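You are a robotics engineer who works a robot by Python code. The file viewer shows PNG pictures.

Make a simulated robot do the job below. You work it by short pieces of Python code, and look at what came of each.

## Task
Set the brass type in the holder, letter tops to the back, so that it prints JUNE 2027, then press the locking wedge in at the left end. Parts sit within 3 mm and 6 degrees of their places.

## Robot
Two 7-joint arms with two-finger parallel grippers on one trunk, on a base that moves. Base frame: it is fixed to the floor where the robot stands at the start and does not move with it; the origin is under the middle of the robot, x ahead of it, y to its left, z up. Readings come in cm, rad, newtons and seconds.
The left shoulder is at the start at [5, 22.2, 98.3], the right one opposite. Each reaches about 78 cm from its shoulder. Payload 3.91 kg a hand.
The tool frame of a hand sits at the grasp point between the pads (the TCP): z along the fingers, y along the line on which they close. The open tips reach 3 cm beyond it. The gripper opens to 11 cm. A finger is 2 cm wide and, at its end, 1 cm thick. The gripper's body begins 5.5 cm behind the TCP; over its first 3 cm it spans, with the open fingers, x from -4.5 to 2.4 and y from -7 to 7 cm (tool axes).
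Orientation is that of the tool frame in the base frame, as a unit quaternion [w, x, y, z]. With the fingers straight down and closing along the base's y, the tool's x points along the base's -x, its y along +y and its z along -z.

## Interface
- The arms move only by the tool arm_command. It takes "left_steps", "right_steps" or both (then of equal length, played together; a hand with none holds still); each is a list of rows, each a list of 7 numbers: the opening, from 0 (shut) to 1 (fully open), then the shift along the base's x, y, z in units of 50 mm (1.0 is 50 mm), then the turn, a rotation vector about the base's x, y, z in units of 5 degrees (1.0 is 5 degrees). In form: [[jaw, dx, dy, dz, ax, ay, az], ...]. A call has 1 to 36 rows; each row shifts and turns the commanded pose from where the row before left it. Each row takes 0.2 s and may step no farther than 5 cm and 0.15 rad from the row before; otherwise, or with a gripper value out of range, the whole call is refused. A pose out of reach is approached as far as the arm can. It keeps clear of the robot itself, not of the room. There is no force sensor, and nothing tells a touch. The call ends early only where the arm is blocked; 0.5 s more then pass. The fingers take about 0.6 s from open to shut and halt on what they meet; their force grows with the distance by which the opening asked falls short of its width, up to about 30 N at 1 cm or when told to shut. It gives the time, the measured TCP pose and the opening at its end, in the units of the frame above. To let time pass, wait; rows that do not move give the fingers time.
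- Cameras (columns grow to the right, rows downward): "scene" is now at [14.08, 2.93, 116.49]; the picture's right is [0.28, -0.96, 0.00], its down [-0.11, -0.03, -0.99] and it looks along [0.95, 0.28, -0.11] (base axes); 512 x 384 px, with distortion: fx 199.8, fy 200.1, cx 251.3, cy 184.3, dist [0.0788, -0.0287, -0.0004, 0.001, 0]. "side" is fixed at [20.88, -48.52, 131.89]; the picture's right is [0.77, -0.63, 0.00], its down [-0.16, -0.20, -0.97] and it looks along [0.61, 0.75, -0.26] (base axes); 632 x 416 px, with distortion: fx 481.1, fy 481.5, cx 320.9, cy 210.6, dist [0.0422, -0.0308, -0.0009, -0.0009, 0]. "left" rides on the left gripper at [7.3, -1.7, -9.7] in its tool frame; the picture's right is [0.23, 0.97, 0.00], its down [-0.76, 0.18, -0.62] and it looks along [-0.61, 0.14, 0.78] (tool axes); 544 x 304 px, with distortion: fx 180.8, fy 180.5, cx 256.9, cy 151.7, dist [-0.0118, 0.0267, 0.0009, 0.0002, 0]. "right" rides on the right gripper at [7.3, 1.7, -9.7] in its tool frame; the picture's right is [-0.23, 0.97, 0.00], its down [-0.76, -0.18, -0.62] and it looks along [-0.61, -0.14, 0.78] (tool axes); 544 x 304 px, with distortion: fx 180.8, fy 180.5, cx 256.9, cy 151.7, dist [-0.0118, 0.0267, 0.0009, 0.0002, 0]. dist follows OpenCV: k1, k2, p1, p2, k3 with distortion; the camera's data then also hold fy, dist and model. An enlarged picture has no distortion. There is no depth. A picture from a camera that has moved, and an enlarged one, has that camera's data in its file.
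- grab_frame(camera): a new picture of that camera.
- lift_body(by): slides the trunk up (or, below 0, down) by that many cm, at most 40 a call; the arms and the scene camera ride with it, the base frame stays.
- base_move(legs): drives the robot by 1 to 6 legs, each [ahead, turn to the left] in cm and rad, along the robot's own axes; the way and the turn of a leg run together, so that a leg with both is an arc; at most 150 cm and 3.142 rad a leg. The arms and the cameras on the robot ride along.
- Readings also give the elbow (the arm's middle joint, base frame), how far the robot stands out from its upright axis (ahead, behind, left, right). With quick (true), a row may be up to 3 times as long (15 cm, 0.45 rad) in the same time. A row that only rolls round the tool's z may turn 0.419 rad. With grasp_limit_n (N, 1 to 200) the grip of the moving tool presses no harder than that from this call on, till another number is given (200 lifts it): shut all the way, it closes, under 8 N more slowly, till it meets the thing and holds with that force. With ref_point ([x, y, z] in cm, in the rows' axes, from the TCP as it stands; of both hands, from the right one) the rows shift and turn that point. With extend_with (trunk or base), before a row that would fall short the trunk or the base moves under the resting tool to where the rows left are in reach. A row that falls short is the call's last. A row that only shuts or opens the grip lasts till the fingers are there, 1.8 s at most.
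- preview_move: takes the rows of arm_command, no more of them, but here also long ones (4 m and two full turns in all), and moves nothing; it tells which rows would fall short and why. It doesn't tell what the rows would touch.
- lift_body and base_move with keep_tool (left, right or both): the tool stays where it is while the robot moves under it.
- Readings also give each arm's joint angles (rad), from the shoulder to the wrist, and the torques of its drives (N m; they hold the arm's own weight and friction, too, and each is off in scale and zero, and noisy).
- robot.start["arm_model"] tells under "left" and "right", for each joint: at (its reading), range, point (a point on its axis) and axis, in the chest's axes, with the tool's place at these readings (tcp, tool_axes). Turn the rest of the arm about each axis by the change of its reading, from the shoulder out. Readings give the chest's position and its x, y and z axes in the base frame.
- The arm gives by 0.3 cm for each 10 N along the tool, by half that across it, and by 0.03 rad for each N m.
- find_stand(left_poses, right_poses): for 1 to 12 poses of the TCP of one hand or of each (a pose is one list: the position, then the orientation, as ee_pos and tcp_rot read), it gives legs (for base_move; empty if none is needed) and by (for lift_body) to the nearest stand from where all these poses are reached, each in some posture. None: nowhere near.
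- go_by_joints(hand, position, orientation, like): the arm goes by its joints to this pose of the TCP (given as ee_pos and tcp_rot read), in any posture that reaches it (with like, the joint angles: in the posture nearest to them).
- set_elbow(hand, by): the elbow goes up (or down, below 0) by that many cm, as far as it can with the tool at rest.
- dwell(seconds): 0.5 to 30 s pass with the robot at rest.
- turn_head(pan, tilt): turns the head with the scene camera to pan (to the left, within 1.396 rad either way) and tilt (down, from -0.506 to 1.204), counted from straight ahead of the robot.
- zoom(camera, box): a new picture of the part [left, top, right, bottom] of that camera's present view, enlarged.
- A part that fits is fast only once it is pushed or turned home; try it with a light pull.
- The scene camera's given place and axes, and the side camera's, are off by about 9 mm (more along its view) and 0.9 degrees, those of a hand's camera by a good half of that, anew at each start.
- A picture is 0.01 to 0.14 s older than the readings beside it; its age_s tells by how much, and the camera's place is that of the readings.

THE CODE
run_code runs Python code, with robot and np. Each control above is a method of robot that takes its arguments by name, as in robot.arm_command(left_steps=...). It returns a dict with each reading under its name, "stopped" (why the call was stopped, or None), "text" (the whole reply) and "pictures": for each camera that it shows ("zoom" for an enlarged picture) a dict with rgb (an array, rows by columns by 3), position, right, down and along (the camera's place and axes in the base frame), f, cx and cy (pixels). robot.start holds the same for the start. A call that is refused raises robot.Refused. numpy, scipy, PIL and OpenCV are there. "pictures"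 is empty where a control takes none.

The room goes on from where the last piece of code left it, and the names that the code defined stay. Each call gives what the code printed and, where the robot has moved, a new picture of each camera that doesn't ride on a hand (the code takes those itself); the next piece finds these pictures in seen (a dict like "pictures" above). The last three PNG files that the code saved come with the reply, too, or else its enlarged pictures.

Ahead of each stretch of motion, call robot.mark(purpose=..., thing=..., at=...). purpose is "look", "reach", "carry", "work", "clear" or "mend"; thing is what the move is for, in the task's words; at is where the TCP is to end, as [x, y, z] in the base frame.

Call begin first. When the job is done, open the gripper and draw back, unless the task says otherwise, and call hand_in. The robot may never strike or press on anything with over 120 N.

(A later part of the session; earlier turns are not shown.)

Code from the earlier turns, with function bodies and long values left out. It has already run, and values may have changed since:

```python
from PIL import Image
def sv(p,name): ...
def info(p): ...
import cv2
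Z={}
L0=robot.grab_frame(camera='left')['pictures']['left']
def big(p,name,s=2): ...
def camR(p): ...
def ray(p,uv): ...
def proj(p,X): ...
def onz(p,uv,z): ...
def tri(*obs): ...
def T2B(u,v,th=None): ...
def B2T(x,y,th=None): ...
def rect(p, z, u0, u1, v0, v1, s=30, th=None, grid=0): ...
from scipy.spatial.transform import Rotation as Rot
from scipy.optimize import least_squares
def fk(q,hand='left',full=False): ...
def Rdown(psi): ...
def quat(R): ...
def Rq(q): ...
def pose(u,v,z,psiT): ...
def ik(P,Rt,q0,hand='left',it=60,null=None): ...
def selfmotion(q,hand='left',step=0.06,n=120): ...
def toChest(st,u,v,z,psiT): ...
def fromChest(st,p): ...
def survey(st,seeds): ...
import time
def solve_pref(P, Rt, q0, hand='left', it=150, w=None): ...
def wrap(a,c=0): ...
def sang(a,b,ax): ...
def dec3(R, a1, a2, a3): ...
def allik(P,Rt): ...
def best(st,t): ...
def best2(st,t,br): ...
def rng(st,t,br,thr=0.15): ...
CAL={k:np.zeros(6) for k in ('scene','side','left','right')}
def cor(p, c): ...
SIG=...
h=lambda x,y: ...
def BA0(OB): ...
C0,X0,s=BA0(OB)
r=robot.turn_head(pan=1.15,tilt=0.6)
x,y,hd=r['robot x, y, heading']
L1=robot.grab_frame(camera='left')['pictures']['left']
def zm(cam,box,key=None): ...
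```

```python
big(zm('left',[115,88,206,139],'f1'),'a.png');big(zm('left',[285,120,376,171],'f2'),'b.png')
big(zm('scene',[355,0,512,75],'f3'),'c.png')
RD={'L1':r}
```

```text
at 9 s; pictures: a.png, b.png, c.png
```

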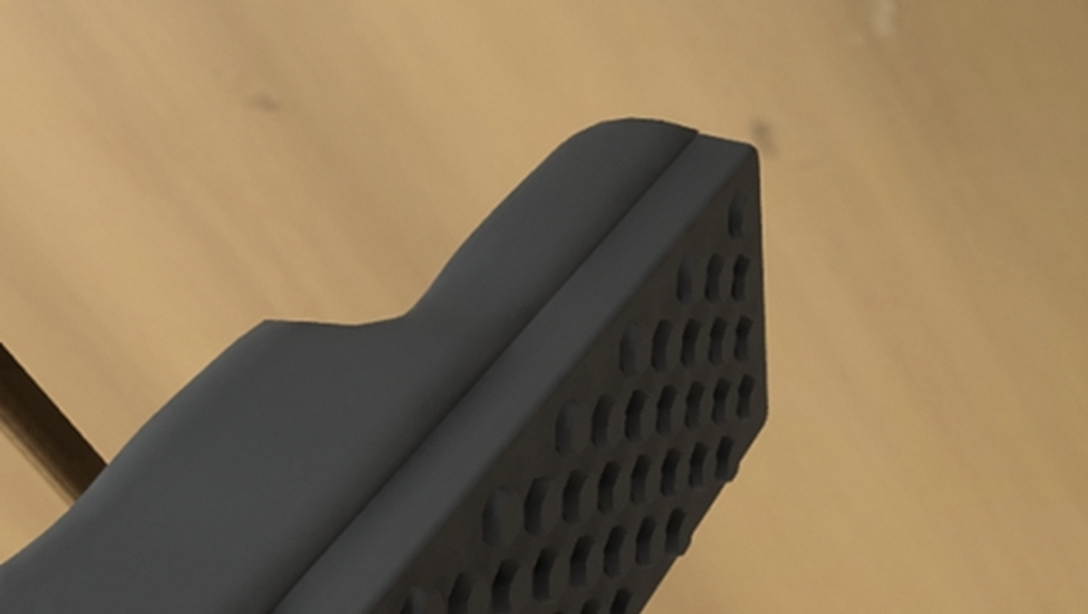

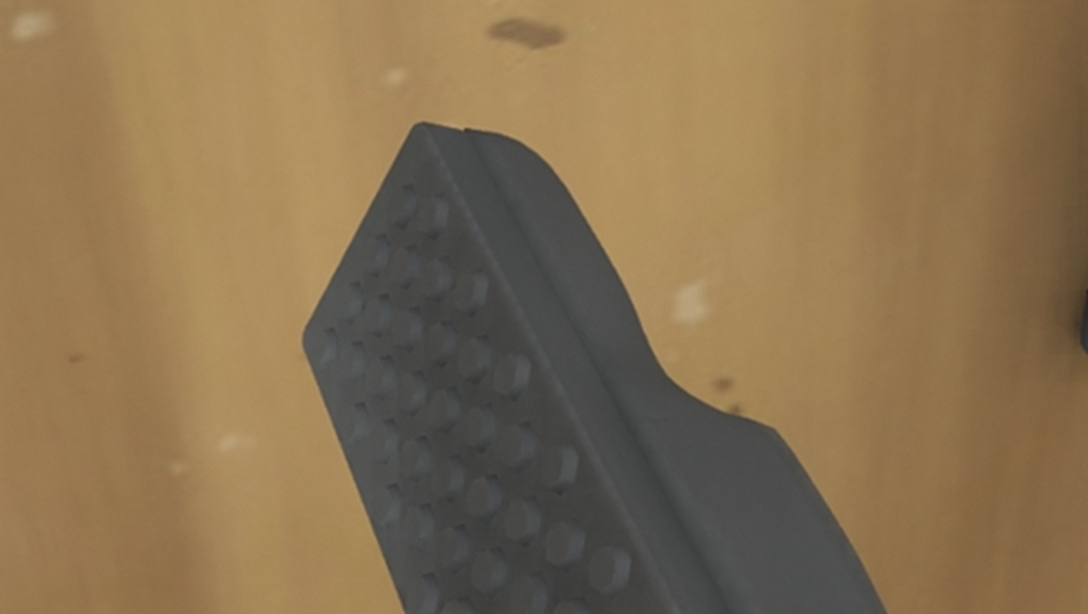

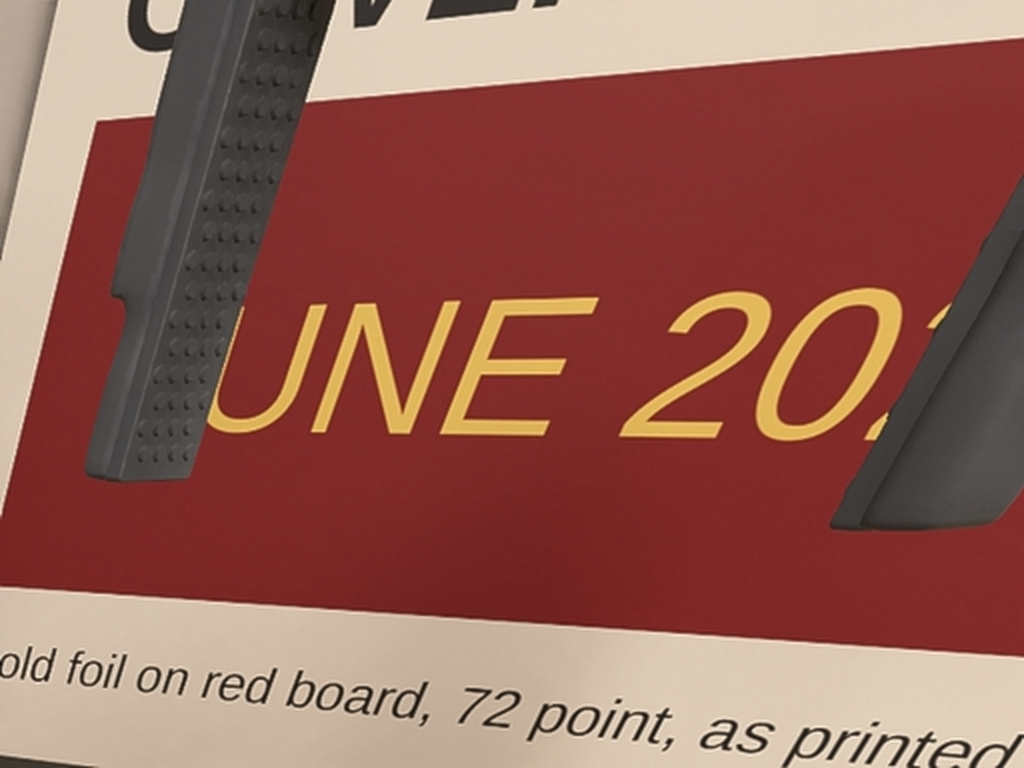

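```python
H2=lambda x,y:((x+.5)/2-.5,(y+.5)/2-.5)
PAR={};PRI={}
def par(n,v,s=None):
    PAR[n]=float(v)
    if s is not None:PRI[n]=(float(v),s)
for n,v in dict(hu=82.8,hv=35.2,hth=0,hz=89.8,ha=9.35,hb=3.15,hc=1.4,he1=8.1,he2=8.1,hf=88.6,hc2=1.3,hw1=7.9,hw2=7.9,hzc=89.6,tz=87.5,lv0=-3,lv1=3,lu0=1.7,lu1=2.9,sd=2.54,sz=90.2,bz=87.8,spz=89.8,wz=90.7,wd=2.5).items():par(n,v,5)
par('fx',1.0,0.05);par('fy',0.0,0.06);par('fz',3.0,0.05);par('fx0',0,0.03)
INI={'J':(105.7,69.2,-80,1.3),'U':(110.7,62.6,-135,1.8),'N':(83.4,71.1,12,1.8),'E':(100,67.7,180,1.7),'0':(111.5,69.6,-20,1.5),'7':(79.4,70.8,-70,1.5),'2a':(102.3,62.5,-80,1.5),'2b':(97.2,64,-45,1.5),'sp':(93.3,64,-90,1),'W':(96.7,68.8,-100,1.4),'Y':(90.2,64.9,-90,1.8),'L':(85.3,65,-90,1.5)}
for k,(u,v,t,w) in INI.items():par(k+'u',u,5);par(k+'v',v,5);par(k+'t',t,30);par(k+'w',w,1)
for c in CAL:
    for i in range(6):par('%s%d'%(c,i),0,SIG[c][i]);PAR['%s%d'%(c,i)]=C0[c][i]
GRP={}
def group(g,cam,rd=None,s=(0.04,0.001)):
    GRP[g]=(cam,rd)
    for i in range(6):par('g%s_%d'%(g,i),0,s[0] if i<3 else s[1])
def W3(u,v,z): return np.r_[T2B(u,v),z]
def hold(P,a,b,z):
    d=T2B(a,b,np.radians(P['hth']));return W3(P['hu']+d[0],P['hv']+d[1],z)
def mpt(P,name,rd=None):
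    k,c=name.split(':')
    if k=='h':
        T={'FL':(-P['hb'],P['ha'],P['hz']),'FR':(-P['hb'],-P['ha'],P['hz']),'BL':(P['hb'],P['ha'],P['hz']),'BR':(P['hb'],-P['ha'],P['hz']),
        'FLb':(-P['hb'],P['ha'],P['tz']),'FRb':(-P['hb'],-P['ha'],P['tz']),'BRb':(P['hb'],-P['ha'],P['tz']),
        'Lbo':(P['hc'],P['ha'],P['hz']),'Lfo':(-P['hc'],P['ha'],P['hz']),'Lbi':(P['hc'],P['he2'],P['hz']),'Lfi':(-P['hc'],P['he2'],P['hz']),
        'Rbo':(P['hc'],-P['ha'],P['hz']),'Rfo':(-P['hc'],-P['ha'],P['hz']),'Rbi':(P['hc'],-P['he1'],P['hz']),'Rfi':(-P['hc'],-P['he1'],P['hz']),
        'Lch':(P['hc2'],P['hw2'],P['hzc']),'Lfl':(P['hc2'],P['hw2'],P['hf']),'Rch':(P['hc2'],-P['hw1'],P['hzc']),'Rfl':(P['hc2'],-P['hw1'],P['hf']),
        'lTL':(P['lu1'],P['lv1'],P['hz']+.02),'lTR':(P['lu1'],P['lv0'],P['hz']+.02),'lBL':(P['lu0'],P['lv1'],P['hz']+.02),'lBR':(P['lu0'],P['lv0'],P['hz']+.02)}
        return hold(P,*T[c])
    if k=='f':
        sx=1 if c[0]=='n' else -1;sy=1 if c[1]=='+' else -1
        return np.array(rd['left_ee_pos'])+Rq(rd['left_tcp_rot'])@[P['fx0']+sx*P['fx'],sy*(rd['left_gripper_width']/2+P['fy']),P['fz']]
    if k=='p': return W3(P[c+'u'],P[c+'v'],P[c+'z'])
    d=P['wd'] if k=='W' else P['sd']
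    z=P['bz'] if c.endswith('b') else {'W':P['wz'],'sp':P['spz']}.get(k,P['sz'])
    o=T2B(d/2*(1 if c[0]=='T' else -1),P[k+'w']/2*(1 if c[1]=='L' else -1),np.radians(P[k+'t']))
    return W3(P[k+'u']+o[0],P[k+'v']+o[1],z)
OBS=[]
def add(g,key,s,two=True,sig=1.0):
    for it in s.split(';'):
        if it.strip():
            n,x,y=it.split();uv=H2(float(x),float(y)) if two else (float(x),float(y));OBS.append((g,key,n,np.array(uv),sig))
group('S0','scene',s=(0.15,0.002));group('S1','scene',RD['L1']);group('L1','left',RD['L1']);group('D','side',s=(1e-3,1e-5));group('R0','right',s=(0.15,0.002))
add('S1','c2','h:BL 364 132;h:FL 185 357;h:FLb 170 466;h:Lbo 314 197;h:Lfo 233 296;h:Lbi 392 229;h:Lfi 320 331;h:Lch 398 240;h:Lfl 398 289;h:lTL 790 303;h:lBL 765 352')
add('S1','c3','h:BR 722 184;h:FR 753 617;h:FRb 632 727;h:Rbo 730 302;h:Rfo 744 494;h:Rbi 583 247;h:Rfi 587 428;h:Rch 565 254;h:Rfl 526 301;h:lBR 76 23')
add('L1','l1','h:FR 39 188;h:BR 199 503;h:BL 996 232;h:Rfo 83 274;h:Rbo 153 412;h:Rfi 135 256;h:Rbi 203 396;h:Lbi 919 141;h:Lbo 982 121;h:lBR 416 344;h:lTR 441 406;h:lTL 695 319;h:lBL 678 251')
add('D','s3','h:FL 63 90;h:BL 220 56;h:FR 380 299;h:BR 552 255;h:FRb 380 364;h:FLb 64 148;h:BRb 549 319;h:Rfo 423 288;h:Rbo 499 268;h:lBL 285 126;h:lTL 316 118;h:lTR 421 181;h:lBR 388 189',False,1.5)
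add('S1','c4','J:BR 454 188;J:TR 534 200;J:TL 553 181;J:TRb 533 272;0:BR 604 143;0:BL 571 127;0:TR 667 125;0:BRb 603 210;U:TR 795 197;U:TL 862 194;U:BR 774 165;U:TRb 792 268;U:TLb 854 264;E:TL 451 283;E:TR 397 269;E:BL 499 251;2a:TR 700 298;2a:TL 719 275;2a:BR 607 282;2a:TRb 695 374;2a:BRb 605 357;2b:BR 449 344;2b:TR 552 338;2b:TL 540 311;2b:BL 441 316;2b:BRb 450 423;2b:TRb 550 415;sp:TR 396 407;sp:TL 430 388;sp:BR 322 376;sp:BL 356 360;sp:TRb 398 476;sp:TLb 430 456;W:TR 346 296;W:TL 388 280;W:BR 283 270;W:BL 327 255;Y:TR 298 456;Y:TL 355 424;Y:BR 219 423;Y:TRb 303 540;L:TR 149 543;L:TL 198 514;L:BR 61 509;L:TRb 158 631')
add('L1','l2','Y:TR 589 73;Y:BR 746 31;Y:BL 703 160;Y:TL 551 197;Y:TRb 498 71;Y:TLb 468 188;sp:TR 525 304;sp:BR 664 279;sp:BL 638 347;sp:TL 501 370;sp:TRb 456 291;sp:TLb 436 355;W:TR 720 409;W:BR 853 396;W:BL 811 475;W:TL 681 489;2b:BR 521 459;2b:BL 569 505;2b:TR 411 576;2b:TL 453 610;2b:BRb 455 440;2b:TRb 343 549')
add('L1','l3','E:TL 585 91;E:TR 657 64;E:BR 637 150;E:BL 559 174;E:TLb 525 68;E:BLb 509 150;2a:TR 331 246;2a:BR 430 208;2a:BL 426 254;2a:TL 332 291;2a:TRb 288 220;2a:BRb 382 183;J:TR 577 280;J:BR 678 245;J:BL 668 286;J:TL 572 317;J:TRb 523 252;J:BRb 619 219;0:BR 555 421;0:BL 606 419;0:TL 561 485;0:TR 513 485;0:BRb 510 389;0:TRb 470 450;U:TR 282 495;U:TL 326 526;U:BL 377 487;U:BR 333 455;U:TRb 247 461;U:BRb 296 423')
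add('D','s1','7:BR 90 193;7:TR 136 205;7:TL 165 197;7:TRb 136 262;7:BRb 92 249;7:TLb 166 254;N:BR 243 187;N:BL 213 177;N:TR 295 178;N:TRb 295 229;L:TR 364 224;L:TL 401 219;L:BR 332 208;L:TRb 365 281;Y:TR 480 205;Y:TL 525 199;Y:BR 451 188;Y:TRb 479 261;sp:TR 565 197;sp:TRb 564 244;W:TR 586 141;W:TL 615 137;W:BR 559 123',False,1.5)
add('D','s2','0:BR 383 143;0:TR 439 139;0:BRb 382 191;0:TRb 437 186;U:TR 467 185;U:TL 513 189;U:TRb 465 237;U:TLb 510 241;2a:TR 323 224;2a:TL 353 218;2a:BR 279 210;2a:TRb 322 277;2b:BR 143 226;2b:TR 208 231;2b:BRb 143 278;2b:TRb 207 284;J:TR 289 164;J:TL 313 159;J:BR 247 151',False,1.5)
add('S0','c1','7:BR 198 428;7:TR 260 433;7:TL 280 421;7:TRb 263 487;7:BRb 200 483;N:BL 304 398;N:BR 347 402;N:TR 379 384;N:BLb 305 450;L:TR 499 408;L:TRb 500 461;Y:TR 581 379;Y:TRb 582 427;W:TR 605 319;h:FL 876 527;h:FLb 877 590;h:BL 968 474;U:TRb 869 318;U:TLb 908 316;0:BRb 761 302;2a:TRb 808 360')
add('R0','r1','7:TR 722 192;7:BR 804 160;7:TRb 675 160;N:TR 641 271;N:BR 666 237;N:BL 704 231;L:TR 497 269;Y:TR 420 337;W:TR 440 419;W:BR 481 419;W:TL 427 431',True,1.5)
add('L1','f1','f:n- 757 146;f:f- 768 420');add('L1','f2','f:n+ 419 121;f:f+ 301 340');add('S1','f3','f:n+ 121 478;f:f+ 190 478;f:n- 830 528',True,1.5)
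def cvec(P,g):
    cam=GRP[g][0];return np.array([P['%s%d'%(cam,i)]+P['g%s_%d'%(g,i)] for i in range(6)])
def pin(p,X):
    Xc=(np.asarray(X)-p['position'])@camR(p);return Xc[...,:2]/Xc[...,2:]*p['f']+[p['cx'],p['cy']]
def resid(P,obs):
    cache={};r=[]
    for g,key,n,uv,sig in obs:
        if n[0]=='f':
            if GRP[g][0]=='left': kk=(key,'f');c=np.array([P['left%d'%i] for i in range(6)])
            else: kk=(key,'');c=None
        else: kk=(key,'');c=None
        if kk not in cache:cache[kk]=cor(Z[key],cvec(P,g) if c is None else c)
        r.append((pin(cache[kk],mpt(P,n,GRP[g][1]))-uv)/sig)
    return np.array(r)
def fit(show=2.5):
    names=list(PAR)
    def f(x):
        P=dict(zip(names,x));return np.r_[resid(P,OBS).ravel(),[(P[n]-PRI[n][0])/PRI[n][1] for n in PRI]]
    s=least_squares(f,[PAR[n] for n in names],loss='soft_l1',f_scale=1.5,x_scale='jac',max_nfev=25)
    PAR.update(zip(names,map(float,s.x)));cov=np.linalg.inv(s.jac.T@s.jac);global SD;SD=dict(zip(names,np.sqrt(np.diag(cov))))
    r=resid(PAR,OBS);print('cost',s.cost,'rms',np.sqrt((r**2).mean()))
    for o,e in zip(OBS,r):
        if np.linalg.norm(e)>show:print('  out',o[1],o[2],e)
def rep(ns):print('; '.join('%s %.2f(%.2f)'%(n,PAR[n],SD[n]) for n in ns))
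def repall():
    rep('hu hv hth hz ha hb hc he1 he2 hf hc2 hw1 hw2 hzc tz'.split());rep('sd sz bz spz wz wd fx fy fz fx0'.split())
    for k in INI:rep([k+c for c in 'uvtw'])
    for c in CAL:print(c,np.array([PAR[c+str(i)] for i in range(3)]),np.degrees([PAR[c+str(i)] for i in range(3,6)]),np.array([SD[c+str(i)] for i in range(3)]),np.degrees([SD[c+str(i)] for i in range(3,6)]))
t=time.time();fit();repall();print(time.time()-t)
```

```text
cost 510.4415189957937 rms 2.921234026277028
  out c2 h:BL [-1.74  3.25]
  out c2 h:Lfo [ 2.66 -1.33]
  out c2 h:Lch [3.22 0.75]
  out c2 h:Lfl [-2.08 -1.51]
  out c3 h:BR [-0.86  6.87]
  out c3 h:FR [-0.32  2.54]
  out c3 h:FRb [1.96 2.98]
  out l1 h:BR [-2.84 -4.51]
  out l1 h:BL [-1.03 -5.46]
  out l1 h:Rfo [0.79 2.42]
  out s3 h:BL [-3.09 -0.02]
  out s3 h:BR [-3.05  0.28]
  out s3 h:BRb [-2.86 -0.24]
  out s3 h:Rfo [ 2.59 -0.21]
  out c4 U:TR [14.12  3.01]
  out c4 U:BR [-7.77  6.84]
  out c4 U:TRb [11.82  3.8 ]
  out l2 2b:BR [2.   1.76]
  out l3 E:BL [2.7  0.69]
  out l3 U:TR [ 10.6  -17.53]
  out l3 U:TL [-21.1  -14.57]
  out l3 U:BL [-9.24  3.88]
  out l3 U:BR [23.35  1.37]
  out l3 U:TRb [  9.62 -17.18]
  out l3 U:BRb [21.79  0.74]
  out s1 W:TR [-3.45 -0.23]
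  out s2 U:TR [7.51 4.26]
  out s2 U:TRb [7.68 3.8 ]
  out c1 U:TRb [8.48 1.16]
  out r1 7:TR [ 2.68 -5.76]
  out r1 7:TRb [ 2.37 -6.27]
  out r1 Y:TR [ 4.27 -0.35]
  out r1 W:TL [-2.45  0.53]
  out f2 f:n+ [2.7  0.28]
  out f2 f:f+ [3.16 0.25]
hu 82.56(0.24); hv 35.14(0.14); hth -0.20(0.14); hz 89.87(0.12); ha 9.45(0.04); hb 3.12(0.03); hc 1.39(0.02); he1 8.18(0.04); he2 8.20(0.04); hf 88.78(2.64); hc2 1.38(3.14); hw1 8.09(1.08); hw2 8.01(0.76); hzc 89.66(2.54); tz 87.76(0.13)
sd 2.45(0.02); sz 90.21(0.12); bz 88.11(0.13); spz 89.91(0.13); wz 90.69(0.13); wd 2.40(0.04); fx 0.97(0.01); fy 0.11(0.04); fz 3.06(0.07); fx0 -0.37(0.27)
Ju 105.37(0.30); Jv 69.71(0.20); Jt -80.88(1.00); Jw 1.33(0.05)
Uu 110.35(0.32); Uv 62.79(0.21); Ut -104.76(5.49); Uw 1.44(0.23)
Nu 83.45(0.25); Nv 71.25(0.18); Nt 11.32(1.85); Nw 1.79(0.07)
Eu 100.01(0.28); Ev 67.82(0.19); Et 185.37(0.85); Ew 1.68(0.04)
0u 111.44(0.32); 0v 69.69(0.22); 0t -15.23(1.02); 0w 1.55(0.05)
7u 78.39(0.25); 7v 71.53(0.18); 7t -70.77(1.49); 7w 1.46(0.06)
2au 102.24(0.29); 2av 62.64(0.17); 2at -79.50(0.87); 2aw 1.52(0.05)
2bu 97.25(0.27); 2bv 64.38(0.17); 2bt -45.40(0.77); 2bw 1.57(0.05)
spu 93.55(0.26); spv 65.27(0.17); spt -96.83(0.59); spw 1.14(0.02)
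Wu 96.59(0.27); Wv 68.79(0.19); Wt -100.26(0.76); Ww 1.40(0.03)
Yu 90.13(0.26); Yv 65.16(0.17); Yt -93.13(0.49); Yw 1.85(0.02)
Lu 85.09(0.25); Lv 65.29(0.17); Lt -89.78(1.08); Lw 1.53(0.05)
scene [ 0.23 -0.08 -0.58] [-1.04  0.07  0.04] [0.24 0.12 0.14] [0.1  0.14 0.12]
side [-0.01  0.12 -0.11] [ 0.08 -0.19 -0.12] [0.31 0.19 0.44] [0.08 0.11 0.12]
left [ 0.22 -0.03  0.29] [-0.26  0.2  -0.11] [0.08 0.22 0.18] [0.22 0.16 0.08]
right [-0.05 -0.07 -0.19] [ 0.02 -0.21  0.01] [0.32 0.31 0.47] [0.26 0.27 0.27]
36.204485177993774
at 9 s; pictures: none, as the robot has not moved
```

```python
OBS=[o for o in OBS if not(o[1]=='l3' and o[2].startswith('U:')) and not(o[1]=='r1' and o[2] in('7:TR','7:TRb','Y:TR')) and not(o[1]=='s1' and o[2]=='W:TR')]
add('L1','l3','U:TL 282 495;U:BL 326 526;U:BR 377 487;U:TR 333 455;U:TLb 247 461;U:TRb 296 423')
PAR['Ut']=-135;PAR['Uw']=1.8
par('hb2',3.3,1);par('hch',0.15,0.1);par('fy',0.05,0.15)
for n in('hc2','hw1','hw2','hzc'):PAR.pop(n);PRI.pop(n)
_m=mpt
def mpt(P,name,rd=None):
    k,c=name.split(':')
    if k=='h':
        hb,hb2,ha,hz,hc,ch=P['hb'],P['hb2'],P['ha'],P['hz'],P['hc'],P['hch']
        if c[0]=='l':return hold(P,P['lu1'] if c[1]=='T' else P['lu0'],P['lv1'] if c[2]=='L' else P['lv0'],hz+.02)
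        if c[0] in'FB':return hold(P,-hb if c[0]=='F' else hb2,ha if c[1]=='L' else -ha,P['tz'] if c.endswith('b') else hz)
        s=1 if c[0]=='L' else -1;e=P['he2'] if s>0 else P['he1']
        if c[1:]=='ch':return hold(P,hc-ch,s*(e-ch),hz-ch)
        if c[1:]=='fl':return hold(P,hc-ch,s*(e-ch),P['hf'])
        if c[1:]=='ff':return hold(P,-(hc-ch),s*(e-ch),P['hf'])
        return hold(P,hc if c[1]=='b' else -hc,s*(ha if c[2]=='o' else e),hz)
    return _m(P,name,rd)
def fit(show=2.5,its=6):
    names=list(PAR);x=np.array([PAR[n] for n in names]);global SD
    pm=np.array([PRI[n][0] for n in names]);ps=np.array([PRI[n][1] for n in names])
    class Rec(dict):
        def __getitem__(s,k):s.used.add(k);return dict.__getitem__(s,k)
    dep={n:[] for n in names}
    for i,o in enumerate(OBS):
        P=Rec(PAR);P.used=set();resid(P,[o])
        for n in P.used:dep[n].append(i)
    for it in range(its):
        P=dict(zip(names,x));r=resid(P,OBS);w=1/np.sqrt(1+(r**2).sum(1)/2.0**2)
        if it%2==0:
            J=np.zeros((len(OBS),2,len(x)))
            for j,n in enumerate(names):
                if dep[n]:
                    d=min(ps[j]*1e-2,1e-3);P2=dict(P);P2[n]+=d;J[dep[n],:,j]=(resid(P2,[OBS[i] for i in dep[n]])-r[dep[n]])/d
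        Jw=(J*w[:,None,None]).reshape(-1,len(x));rw=(r*w[:,None]).ravel()
        Hh=Jw.T@Jw+np.diag(1/ps**2);x=x-np.linalg.solve(Hh,Jw.T@rw+(x-pm)/ps**2)
    PAR.update(zip(names,map(float,x)));SD=dict(zip(names,np.sqrt(np.diag(np.linalg.inv(Hh)))))
    r=resid(PAR,OBS);print('rms',np.sqrt((r**2).mean()))
    for o,e in zip(OBS,r):
        if np.linalg.norm(e)>show:print('  out',o[1],o[2],e)
def repall():
    rep('hu hv hth hz ha hb hb2 hc he1 he2 hf hch tz'.split());rep('sd sz bz spz wz wd fx fy fz fx0'.split())
    for k in INI:rep([k+c for c in 'uvtw'])
    for c in CAL:print(c,np.array([PAR[c+str(i)] for i in range(3)]),np.degrees([PAR[c+str(i)] for i in range(3,6)]),np.array([SD[c+str(i)] for i in range(3)]),np.degrees([SD[c+str(i)] for i in range(3,6)]))
t=time.time();fit(its=8);repall();print(time.time()-t)
for g in GRP:print(g,np.array([PAR['g%s_%d'%(g,i)]/PRI['g%s_%d'%(g,i)][1] for i in range(6)]))
```

```text
rms 0.6422863094827522
  out c2 h:Lfl [-5.12 -2.14]
  out l2 2b:BR [2.49 1.75]
  out l3 E:BL [2.94 0.81]
hu 81.98(0.08); hv 35.47(0.04); hth -0.18(0.12); hz 90.10(0.10); ha 9.42(0.04); hb 2.97(0.02); hb2 3.37(0.02); hc 1.40(0.01); he1 8.14(0.04); he2 8.14(0.04); hf 89.13(0.10); hch 0.12(0.01); tz 87.96(0.10)
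sd 2.45(0.02); sz 90.49(0.10); bz 88.40(0.11); spz 90.20(0.10); wz 91.00(0.11); wd 2.41(0.04); fx 0.98(0.01); fy 0.10(0.03); fz 3.00(0.05); fx0 -0.00(0.03)
Ju 104.77(0.14); Jv 69.98(0.16); Jt -81.07(0.97); Jw 1.33(0.05)
Uu 110.30(0.16); Uv 63.10(0.14); Ut -137.47(0.84); Uw 1.82(0.03)
Nu 82.93(0.11); Nv 71.48(0.14); Nt 11.65(1.75); Nw 1.78(0.07)
Eu 99.43(0.12); Ev 68.09(0.14); Et 185.50(0.81); Ew 1.67(0.04)
0u 110.82(0.17); 0v 69.96(0.17); 0t -15.38(1.00); 0w 1.54(0.05)
7u 77.88(0.11); 7v 71.75(0.14); 7t -72.35(1.45); 7w 1.48(0.06)
2au 101.64(0.12); 2av 62.91(0.12); 2at -79.65(0.85); 2aw 1.51(0.05)
2bu 96.67(0.11); 2bv 64.64(0.13); 2bt -45.72(0.71); 2bw 1.56(0.05)
spu 92.98(0.10); spv 65.52(0.13); spt -96.86(0.57); spw 1.13(0.02)
Wu 96.00(0.11); Wv 69.03(0.15); Wt -100.49(0.74); Ww 1.40(0.03)
Yu 89.57(0.09); Yv 65.42(0.12); Yt -93.15(0.48); Yw 1.85(0.02)
Lu 84.56(0.09); Lv 65.53(0.13); Lt -89.77(1.06); Lw 1.52(0.05)
scene [-0.11 -0.13 -0.86] [-0.98 -0.1   0.12] [0.12 0.09 0.12] [0.09 0.12 0.1 ]
side [-0.34  0.19  0.29] [ 0.21 -0.31 -0.13] [0.19 0.16 0.4 ] [0.07 0.09 0.1 ]
left [ 0.26 -0.26 -0.01] [-0.21  0.45 -0.05] [0.04 0.06 0.09] [0.17 0.14 0.07]
right [ 0.02 -0.01 -0.07] [ 0.01  0.08 -0.12] [0.32 0.31 0.45] [0.26 0.25 0.26]
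1.8178048133850098
S0 [-0.02 -0.15  0.06  0.05  0.19 -0.56]
S1 [-0.01  0.03 -0.05 -0.14 -0.11  0.29]
L1 [-0.03  0.13 -0.02 -0.11  0.16 -0.07]
D [-0.  0.  0.  0. -0. -0.]
R0 [ 0.03 -0.01 -0.03  0.01  0.06 -0.09]
at 9 s; pictures: none, as the robot has not moved
```

```python
def crop(p,box,s=4,gamma=1.0):
    a=np.asarray(p['rgb']).astype(np.uint8)[box[1]:box[3],box[0]:box[2]]
    a=(255*(a/255.)**gamma).astype(np.uint8)
    return cv2.resize(a,None,fx=s,fy=s,interpolation=cv2.INTER_CUBIC)
def tile(ims,name):
    Hh=max(i.shape[0] for i in ims)
    Image.fromarray(np.hstack([np.pad(i,((0,Hh-i.shape[0]),(0,4),(0,0))) for i in ims])).save(name)
pw=zm('left',[420,25,511,76],'lw');pw2=zm('scene',[200,110,285,174],'cw');pw3=zm('side',[278,200,383,269],'dw')
tile([crop(pw,(120,80,380,230),3,0.8),crop(pw2,(210,140,300,240),5,0.8)],'a.png')
tile([crop(pw3,(265,150,345,260),6,0.8),crop(Z['r1'],(180,180,250,225),8,0.8)],'b.png')
pl=zm('left',[240,0,331,51],'le')
tile([crop(pl,(220,0,380,150),4,0.6),crop(Z['c2'],(140,90,240,190),6,0.6)],'c.png')
```

```text
at 9 s; pictures: a.png, b.png, c.png
```

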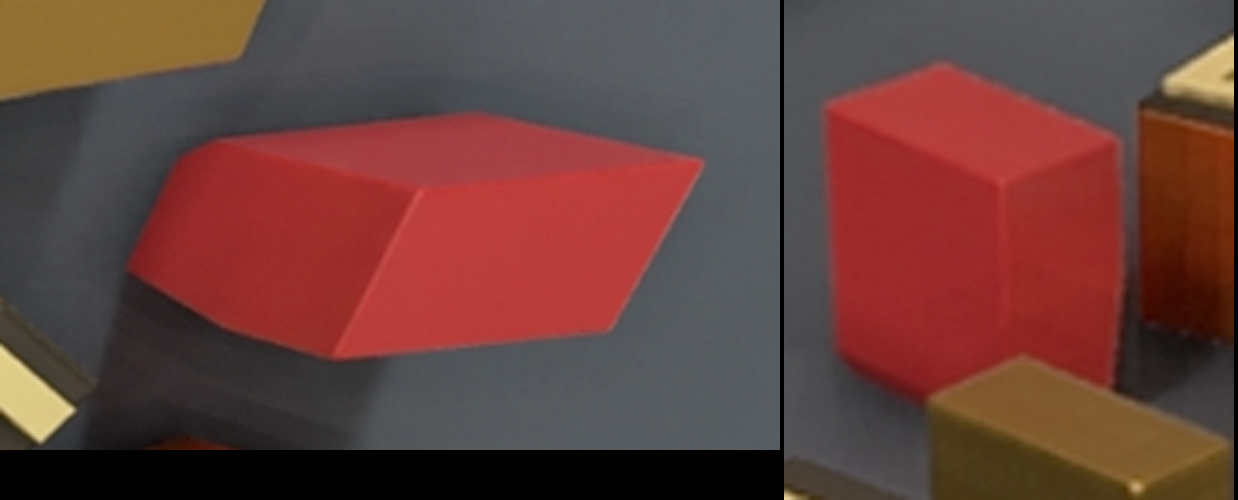

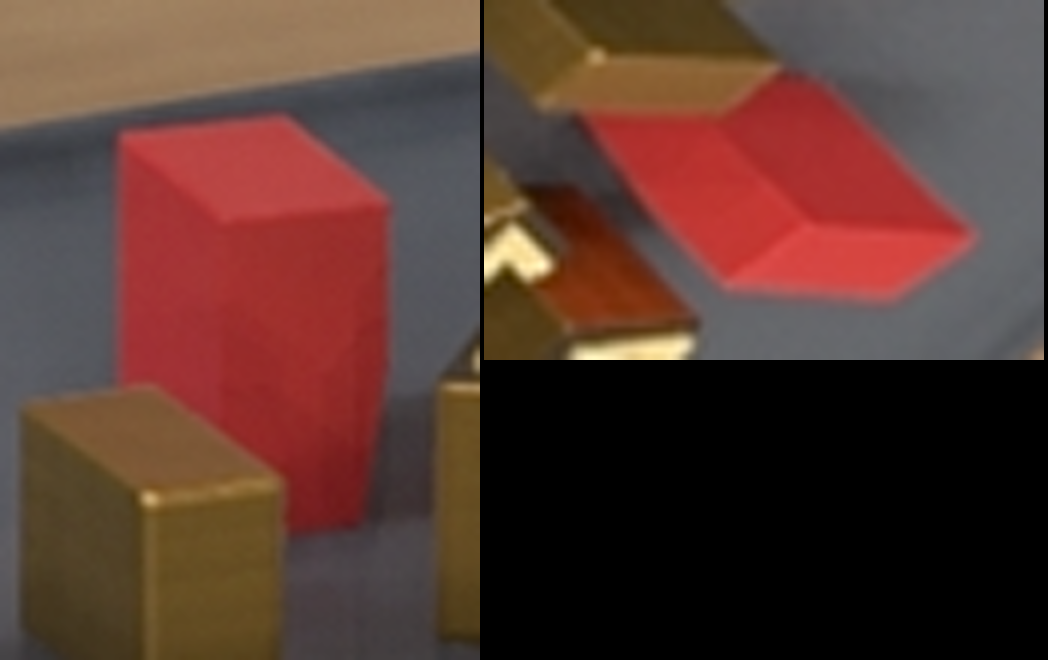

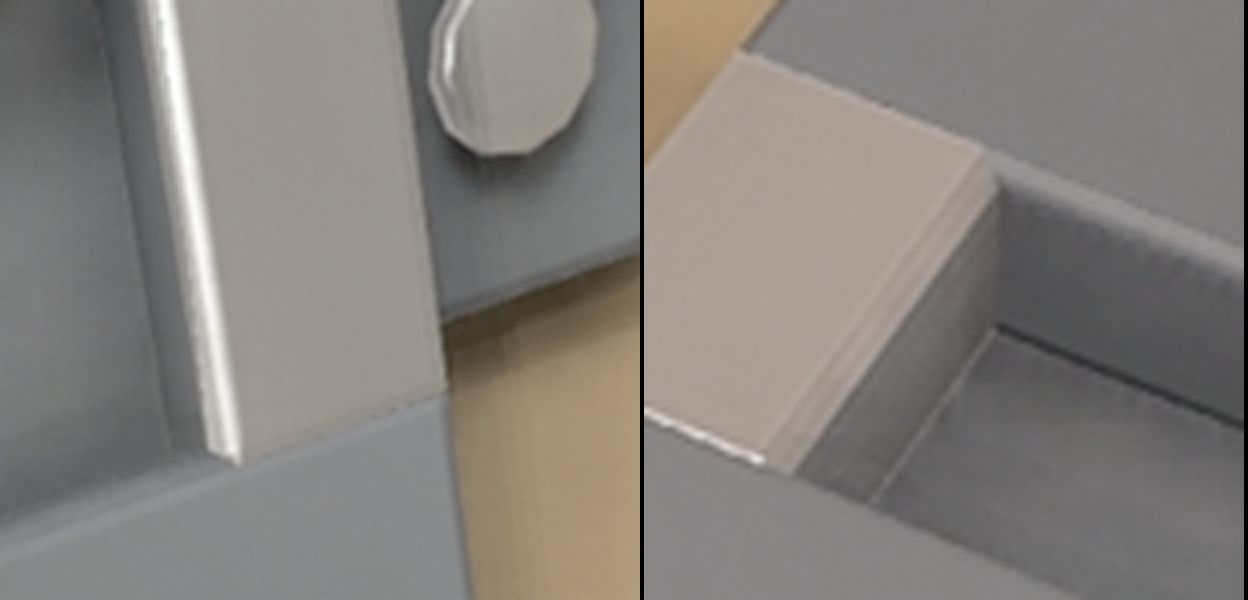

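```python
from scipy.ndimage import gaussian_filter1d
ST={'r':RD['L1'],'psi':150.0,'jaw':1.0}
def cur():
    r=ST['r'];p=np.array(r['left_ee_pos']);R=Rq(r['left_tcp_rot'])
    psi=np.degrees(np.arctan2(R[1,0],R[0,0]))+9;psi=ST['psi']+(psi-ST['psi']+180)%360-180
    return np.r_[B2T(p[0],p[1]),p[2],psi],R
def plan(way,start=None,R0=None,vmax=4.0,wmax=0.135,smooth=0.0,nmin=2,level=True):
    # way: rows of (u,v,z,psi,opening cm); returns arm_command rows
    if start is None:
        c,R0=cur();start=np.r_[c,ST['jaw']*11]
    P=np.vstack([start,way]).astype(float)
    seg=np.maximum(np.linalg.norm(np.diff(P[:,:3],axis=0),axis=1)/vmax,np.abs(np.radians(np.diff(P[:,3])))/wmax)+1e-6
    s=np.r_[0,np.cumsum(seg)];N=2000;ss=np.linspace(0,s[-1],N)
    Q=np.array([np.interp(ss,s,P[:,i]) for i in range(5)]).T
    if smooth>0:
        sg=smooth/s[-1]*N;k=min(int(4*sg)+1,N-1)
        Qe=np.vstack([2*Q[0]-Q[k:0:-1],Q,2*Q[-1]-Q[-2:-k-2:-1]]);Q=gaussian_filter1d(Qe,sg,axis=0)[k:k+N]
    n=max(nmin,int(np.ceil(s[-1]+ (2 if s[-1]>2 else 1))))
    ramp=np.minimum(1,np.minimum(np.arange(n)+0.8,n-np.arange(n)-0.3)/2.0);tt=np.r_[0,np.cumsum(ramp)]/ramp.sum()
    K=np.array([np.interp(tt*(N-1),np.arange(N),Q[:,i]) for i in range(5)]).T
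    rows=[];tilt=np.zeros(3)
    if R0 is not None and level: tilt=Rot.from_matrix(Rdown(start[3]-9)@R0.T).as_rotvec()
    for i,(a,b) in enumerate(zip(K[:-1],K[1:])):
        d=np.r_[T2B(*(b-a)[:2]),b[2]-a[2]];rv=np.array([0,0,np.radians(b[3]-a[3])])+(tilt if i==0 else 0)
        rows.append([float(np.clip(b[4]/11,0,1)),*map(float,d/5),*map(float,np.degrees(rv)/5)])
    return rows,K
def show(r):
    c,R=cur();e=np.array(r['left_elbow'])
    print('t',r['time'],'stopped',r['stopped'],'| tcp',c,'tilt',np.degrees(np.r_[B2T(*R[:2,2])]),'w',r['left_gripper_width'],'| q',np.array(r['left_joint angles']),'el',np.r_[B2T(*e[:2]),e[2]],'chest z',r['chest position'][2])
def go(way,extra=(),**kw):
    lim=kw.pop('limit',None)
    rows,K=plan(way,**kw);rows=rows+[list(e) for e in extra]
    a=dict(left_steps=rows)
    if lim:a['grasp_limit_n']=lim
    r=robot.arm_command(**a);ST.update(r=r,psi=way[-1][3],jaw=rows[-1][0]);show(r)
    print('   err',cur()[0]-np.array(way[-1][:4]),'rows',len(rows))
    return r
def mark(p,thing,u,v,z):robot.mark(purpose=p,thing=thing,at=[round(float(x),2) for x in W3(u,v,z)])
def prev(way):
    c,R0=cur();P=np.vstack([np.r_[c,3.4],[list(w[:4])+[3.4] for w in way]]);rows=[]
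    for a,b in zip(P[:-1],P[1:]):
        n=int(np.ceil(abs(b[3]-a[3])/60+1e-6));d=(b-a)/n
        rows+=[[0.31,*map(float,np.r_[T2B(*d[:2]),d[2]]/5),0,0,float(d[3]/5)]]*n
    return robot.preview_move(left_steps=rows)['text']
print(cur()[0])
print(prev([(104.8,70,96,9),(104.8,70,92.7,9),(104.8,70,97.5,9),(82,28.5,97.5,90),(82,28.5,93.4,90),(82,28.5,97,90),(110.3,63.1,96,312.5),(110.3,63.1,92.7,312.5)]))
print(prev([(82,30,97.5,90),(82.9,71.5,96,101),(82.9,71.5,92.7,101),(82.9,71.5,97.5,101),(82,32,97.5,90),(82,32,93.4,90),(82,32,97.5,90),(99.4,68,96,275.5),(99.4,68,92.7,275.5)]))
print(prev([(82,38,97.5,90),(110.8,70,96,75),(110.8,70,92.7,75),(110.8,70,97.5,75),(82,40,97.5,90),(82,40,93.4,90),(82,40,97.5,90),(77.9,71.7,96,18),(77.9,71.7,92.7,18),(77.9,71.7,97.5,18),(82,42,97.5,90),(82,42,93.4,90),(82,42,97.5,90),(96,69,96,-10),(96,69,93,-10)]))
```

```text
[ 87.81  37.09 113.36 149.99]
every row is in reach
every row is in reach
every row is in reach
at 9 s; pictures: scene, side
```

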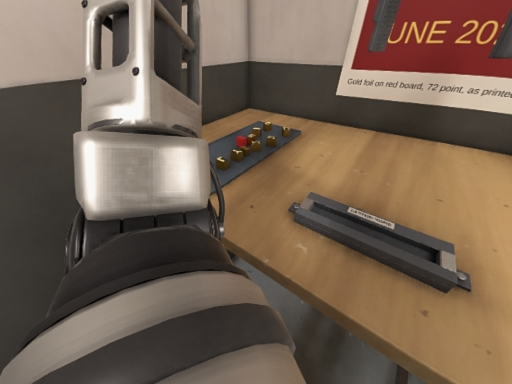

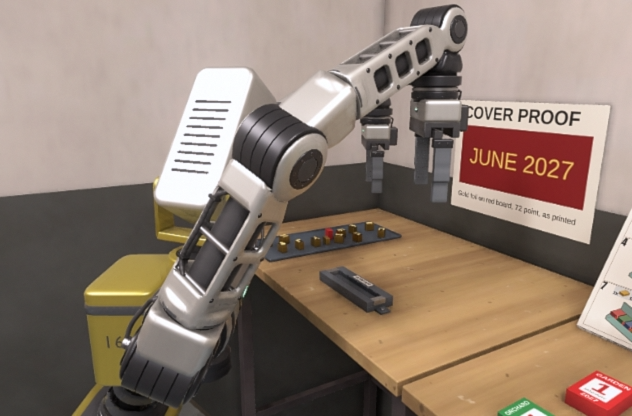

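```python
mark('reach','type J',104.77,69.98,92.7)
r=go([(103.5,67.5,98.5,15,3.6),(104.77,69.98,95.6,9,3.5)],smooth=0.6)
def toolbox(cam,Xs,size):
    p=robot.grab_frame(camera=cam)['pictures'][cam];uv=proj(p,np.array(Xs));W_,H_=p['rgb'].shape[1],p['rgb'].shape[0]
    w=size;h_=size*H_/W_;x0=np.clip(uv[0]-w/2,0,W_-w);y0=np.clip(uv[1]-h_/2,0,H_-h_)
    return p,[x0,y0,x0+w,y0+h_]
def calp(p,g=None):
    cam=p['cam'];return cor(p,cvec(PAR,g) if g else np.array([PAR[cam+str(i)] for i in range(6)]))
def ovl(p,names,rd=None,g=None,s=2,gamma=0.8,pts=()):
    a=(255*(np.asarray(p['rgb'])/255.)**gamma).astype(np.uint8);a=cv2.resize(a,None,fx=s,fy=s,interpolation=cv2.INTER_CUBIC);q=calp(p,g);out=[]
    for n,X in [(n,mpt(PAR,n,rd or ST['r'])) for n in names]+list(pts):
        uv=(pin(q,X)+.5)*s-.5
        if 0<=uv[0]<a.shape[1] and 0<=uv[1]<a.shape[0]:
            cv2.circle(a,(int(round(uv[0]*16)),int(round(uv[1]*16))),24,(0,255,255),-1,cv2.LINE_AA,4);out.append('%s %.0f %.0f'%(n,*uv))
    print(';'.join(out));return a
def cs(k,c=('TL','TR','BL','BR','TLb','BLb')):return [k+':'+x for x in c]
FN=['f:n+','f:n-','f:f+','f:f-']
pf,box=toolbox('left',W3(104.77,69.98,91.3),125);big(pf,'a.png')
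p=zm('left',box,'lJ');RD['LJ']=r
Image.fromarray(ovl(p,cs('J')+FN)).save('b.png')
```

```text
t 14.2 stopped None | tcp [104.83  70.02  95.77   9.11] tilt [ 0.04 -0.23] w 3.53 | q [-0.06  1.9   0.16  1.16  1.84 -1.78 -2.81] el [ 77.08  73.07 107.84] chest z 98.3
   err [0.06 0.04 0.17 0.11] rows 21
J:TL 635 259;J:TR 602 367;J:BL 402 208;J:BR 379 321;J:TLb 625 174;J:BLb 413 126;f:n+ 726 351;f:n- 321 266;f:f+ 666 520;f:f- 291 448
at 14 s; pictures: scene, side, a.png, b.png
```

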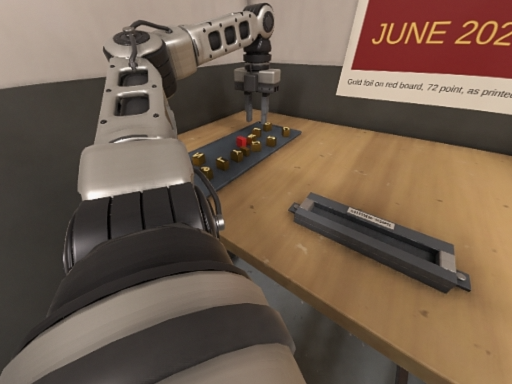

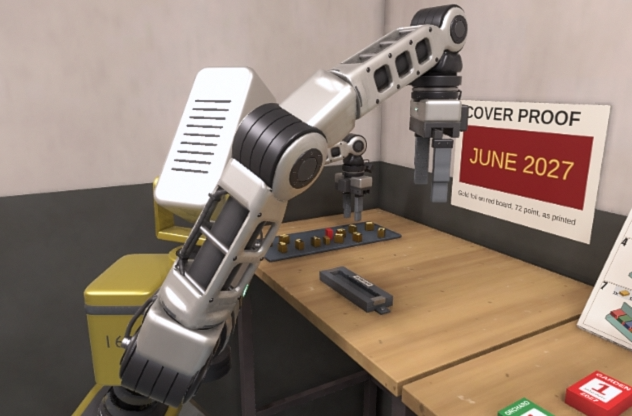

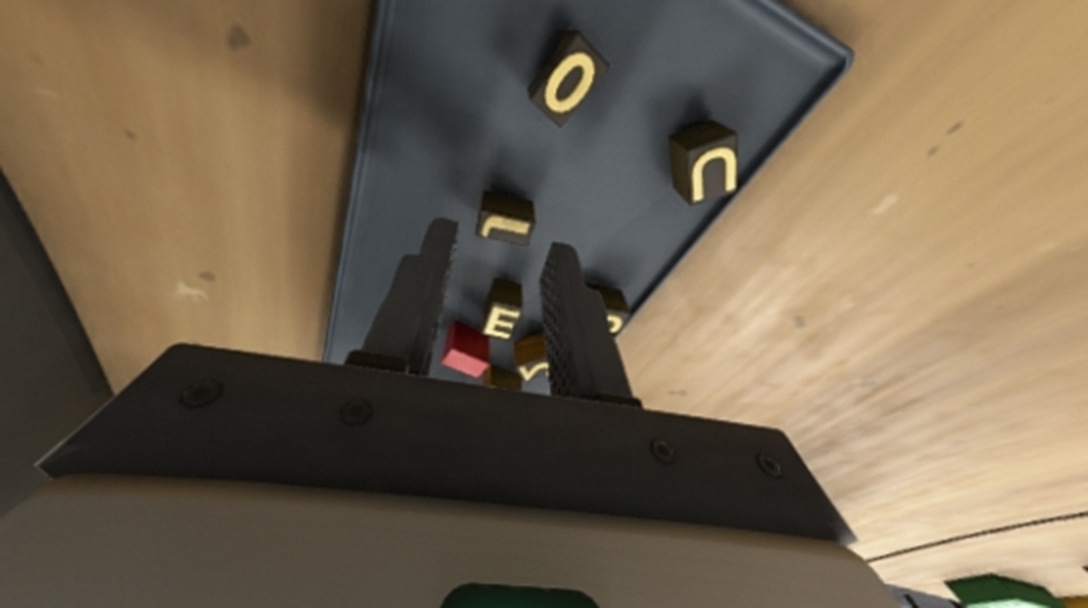

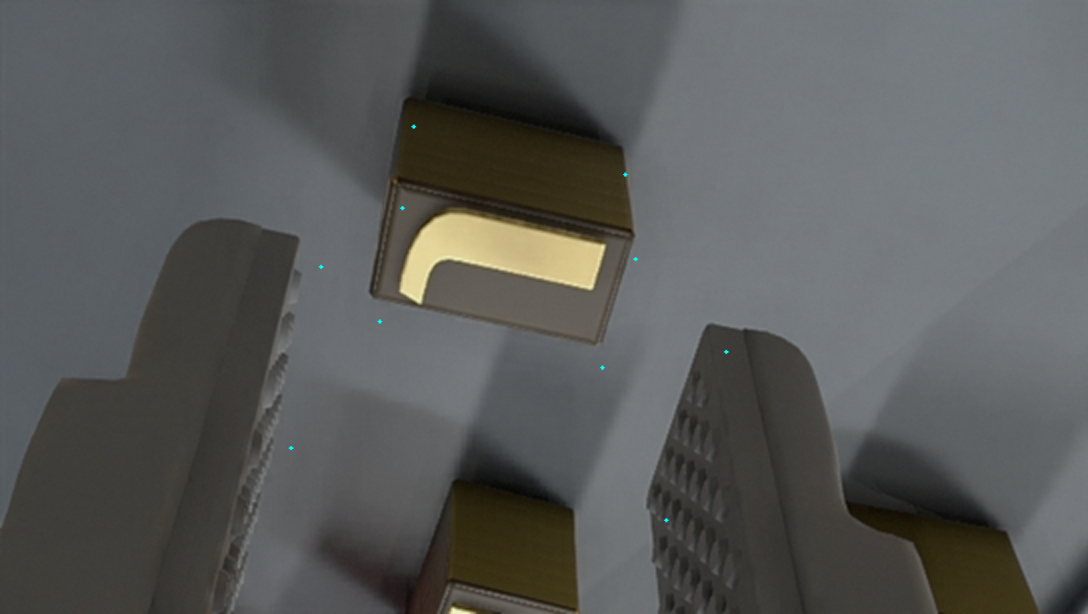

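```python
g=robot.grab_frame(camera='left');print(g['text']);print(info(g['pictures']['left']));print(info(p));print(r['text'][:120])
def mount(p,rd):
    R=Rq(rd['left_tcp_rot']);return R.T@(np.array(p['position'])-rd['left_ee_pos']),R.T@camR(p)
np.set_printoptions(precision=3)
for pp,rd in [(L0,robot.start),(Z['l1'],RD['L1']),(p,r)]:print(*mount(pp,rd))
```

```text
taken
{'position': [121.85, 54.54, 105.48], 'right': [0.2276, -0.9737, 0.0024], 'down': [-0.7614, -0.1765, 0.6238], 'along': [-0.607, -0.1438, -0.7816], 'f': 180.8, 'cx': 256.9, 'cy': 151.7, 'fy': 180.5, 'dist': [-0.0118, 0.0267, 0.0009, 0.0002, 0.0], 'model': 'radial', 'age_s': 0.036, 'rgb': (304, 544, 3)}
{'position': [121.85, 54.54, 105.48], 'right': [0.2276, -0.9737, 0.0024], 'down': [-0.7614, -0.1765, 0.6238], 'along': [-0.607, -0.1438, -0.7816], 'f': 785.3, 'cx': 269.2, 'cy': 296.3, 'age_s': 0.036, 'rgb': (307, 544, 3), 'cam': 'left'}
time: 14.2
left_ee_pos: [114.49, 52.76, 95.77]
left_tcp_rot: [0.002, 1.0, 0.001, 0.0]
left_gripper_width: 3.53
left_join
[ 7.37 -1.69 -9.93] [[ 0.229 -0.762 -0.606]
 [ 0.974  0.179  0.142]
 [ 0.    -0.622  0.783]]
[ 7.186 -1.535 -9.82 ] [[ 0.226 -0.761 -0.608]
 [ 0.974  0.177  0.141]
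 [ 0.    -0.624  0.781]]
[ 7.364 -1.726 -9.717] [[ 0.226 -0.762 -0.607]
 [ 0.974  0.177  0.139]
 [ 0.001 -0.623  0.782]]
at 14 s; pictures: none, as the robot has not moved
```

```python
np.set_printoptions(precision=2)
MP=np.array([7.3,-1.7,-9.7]);MR=Rot.from_matrix([mount(pp,rd)[1] for pp,rd in [(L0,robot.start),(Z['l1'],RD['L1']),(p,r)]]).mean().as_matrix()
def fixl(p,rd):
    if p.get('fixed'):return p
    R=Rot.from_matrix([Rq(rd['left_tcp_rot']),camR(p)@MR.T]).mean().as_matrix()
    p['pos0']=p['position'];p['position']=np.array(rd['left_ee_pos'])+R@MP;p['right'],p['down'],p['along']=(R@MR).T;p['fixed']=True;p['Rt']=R;p['rd']=rd;return p
for k in('l1','l2','l3','f1','f2','lw','le'):fixl(Z[k],RD['L1'])
fixl(Z['lJ'],RD['LJ'])
_m2=mpt
def mpt(P,name,rd=None):
    if name[0]=='f' and rd is not None and 'Rt' in rd:
        c=name[2:];sx=1 if c[0]=='n' else -1;sy=1 if c[1]=='+' else -1
        return np.array(rd['left_ee_pos'])+rd['Rt']@[P['fx0']+sx*P['fx'],sy*(rd['left_gripper_width']/2+P['fy']),P['fz']]
    return _m2(P,name,rd)
RD['L1']['Rt']=Z['l1']['Rt'];RD['LJ']['Rt']=Z['lJ']['Rt']
for g in('S1','S0','R0'):
    for i in range(3):PRI['g%s_%d'%(g,i)]=(0,0.12 if g=='S1' else 0.18)
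def zl(X,size,key=None):
    rd=ST['r'];pf,box=toolbox('left',X,size);p=fixl(zm('left',box,key),rd);rd['Rt']=p['Rt'];return p
def zs(X,size,key=None,cam='scene'):
    pf,box=toolbox(cam,X,size);return zm(cam,box,key)
p1=zl(W3(110.8,70,90),100,'lJ0');Image.fromarray(ovl(p1,cs('0',('TL','TR','BL','BR')))).save('a.png')
p2=zl(W3(110.3,63.1,90),100,'lJU');Image.fromarray(ovl(p2,cs('U',('TL','TR','BL','BR')))).save('b.png')
p3=zl(W3(98,68.1,90),91,'lJE');Image.fromarray(ovl(p3,cs('E',('TL','TR','BL','BR'))+cs('W',('TL','TR','BL','BR')))).save('c.png')
```

```text
0:TL 549 71;0:TR 722 252;0:BL 295 424;0:BR 463 574
U:TL 652 457;U:TR 410 532;U:BL 657 145;U:BR 391 236
E:TL 597 367;E:TR 429 332;E:BL 675 181;E:BR 496 140;W:TL 474 510;W:TR 404 587;W:BL 255 419;W:BR 190 502
at 14 s; pictures: a.png, b.png, c.png
```

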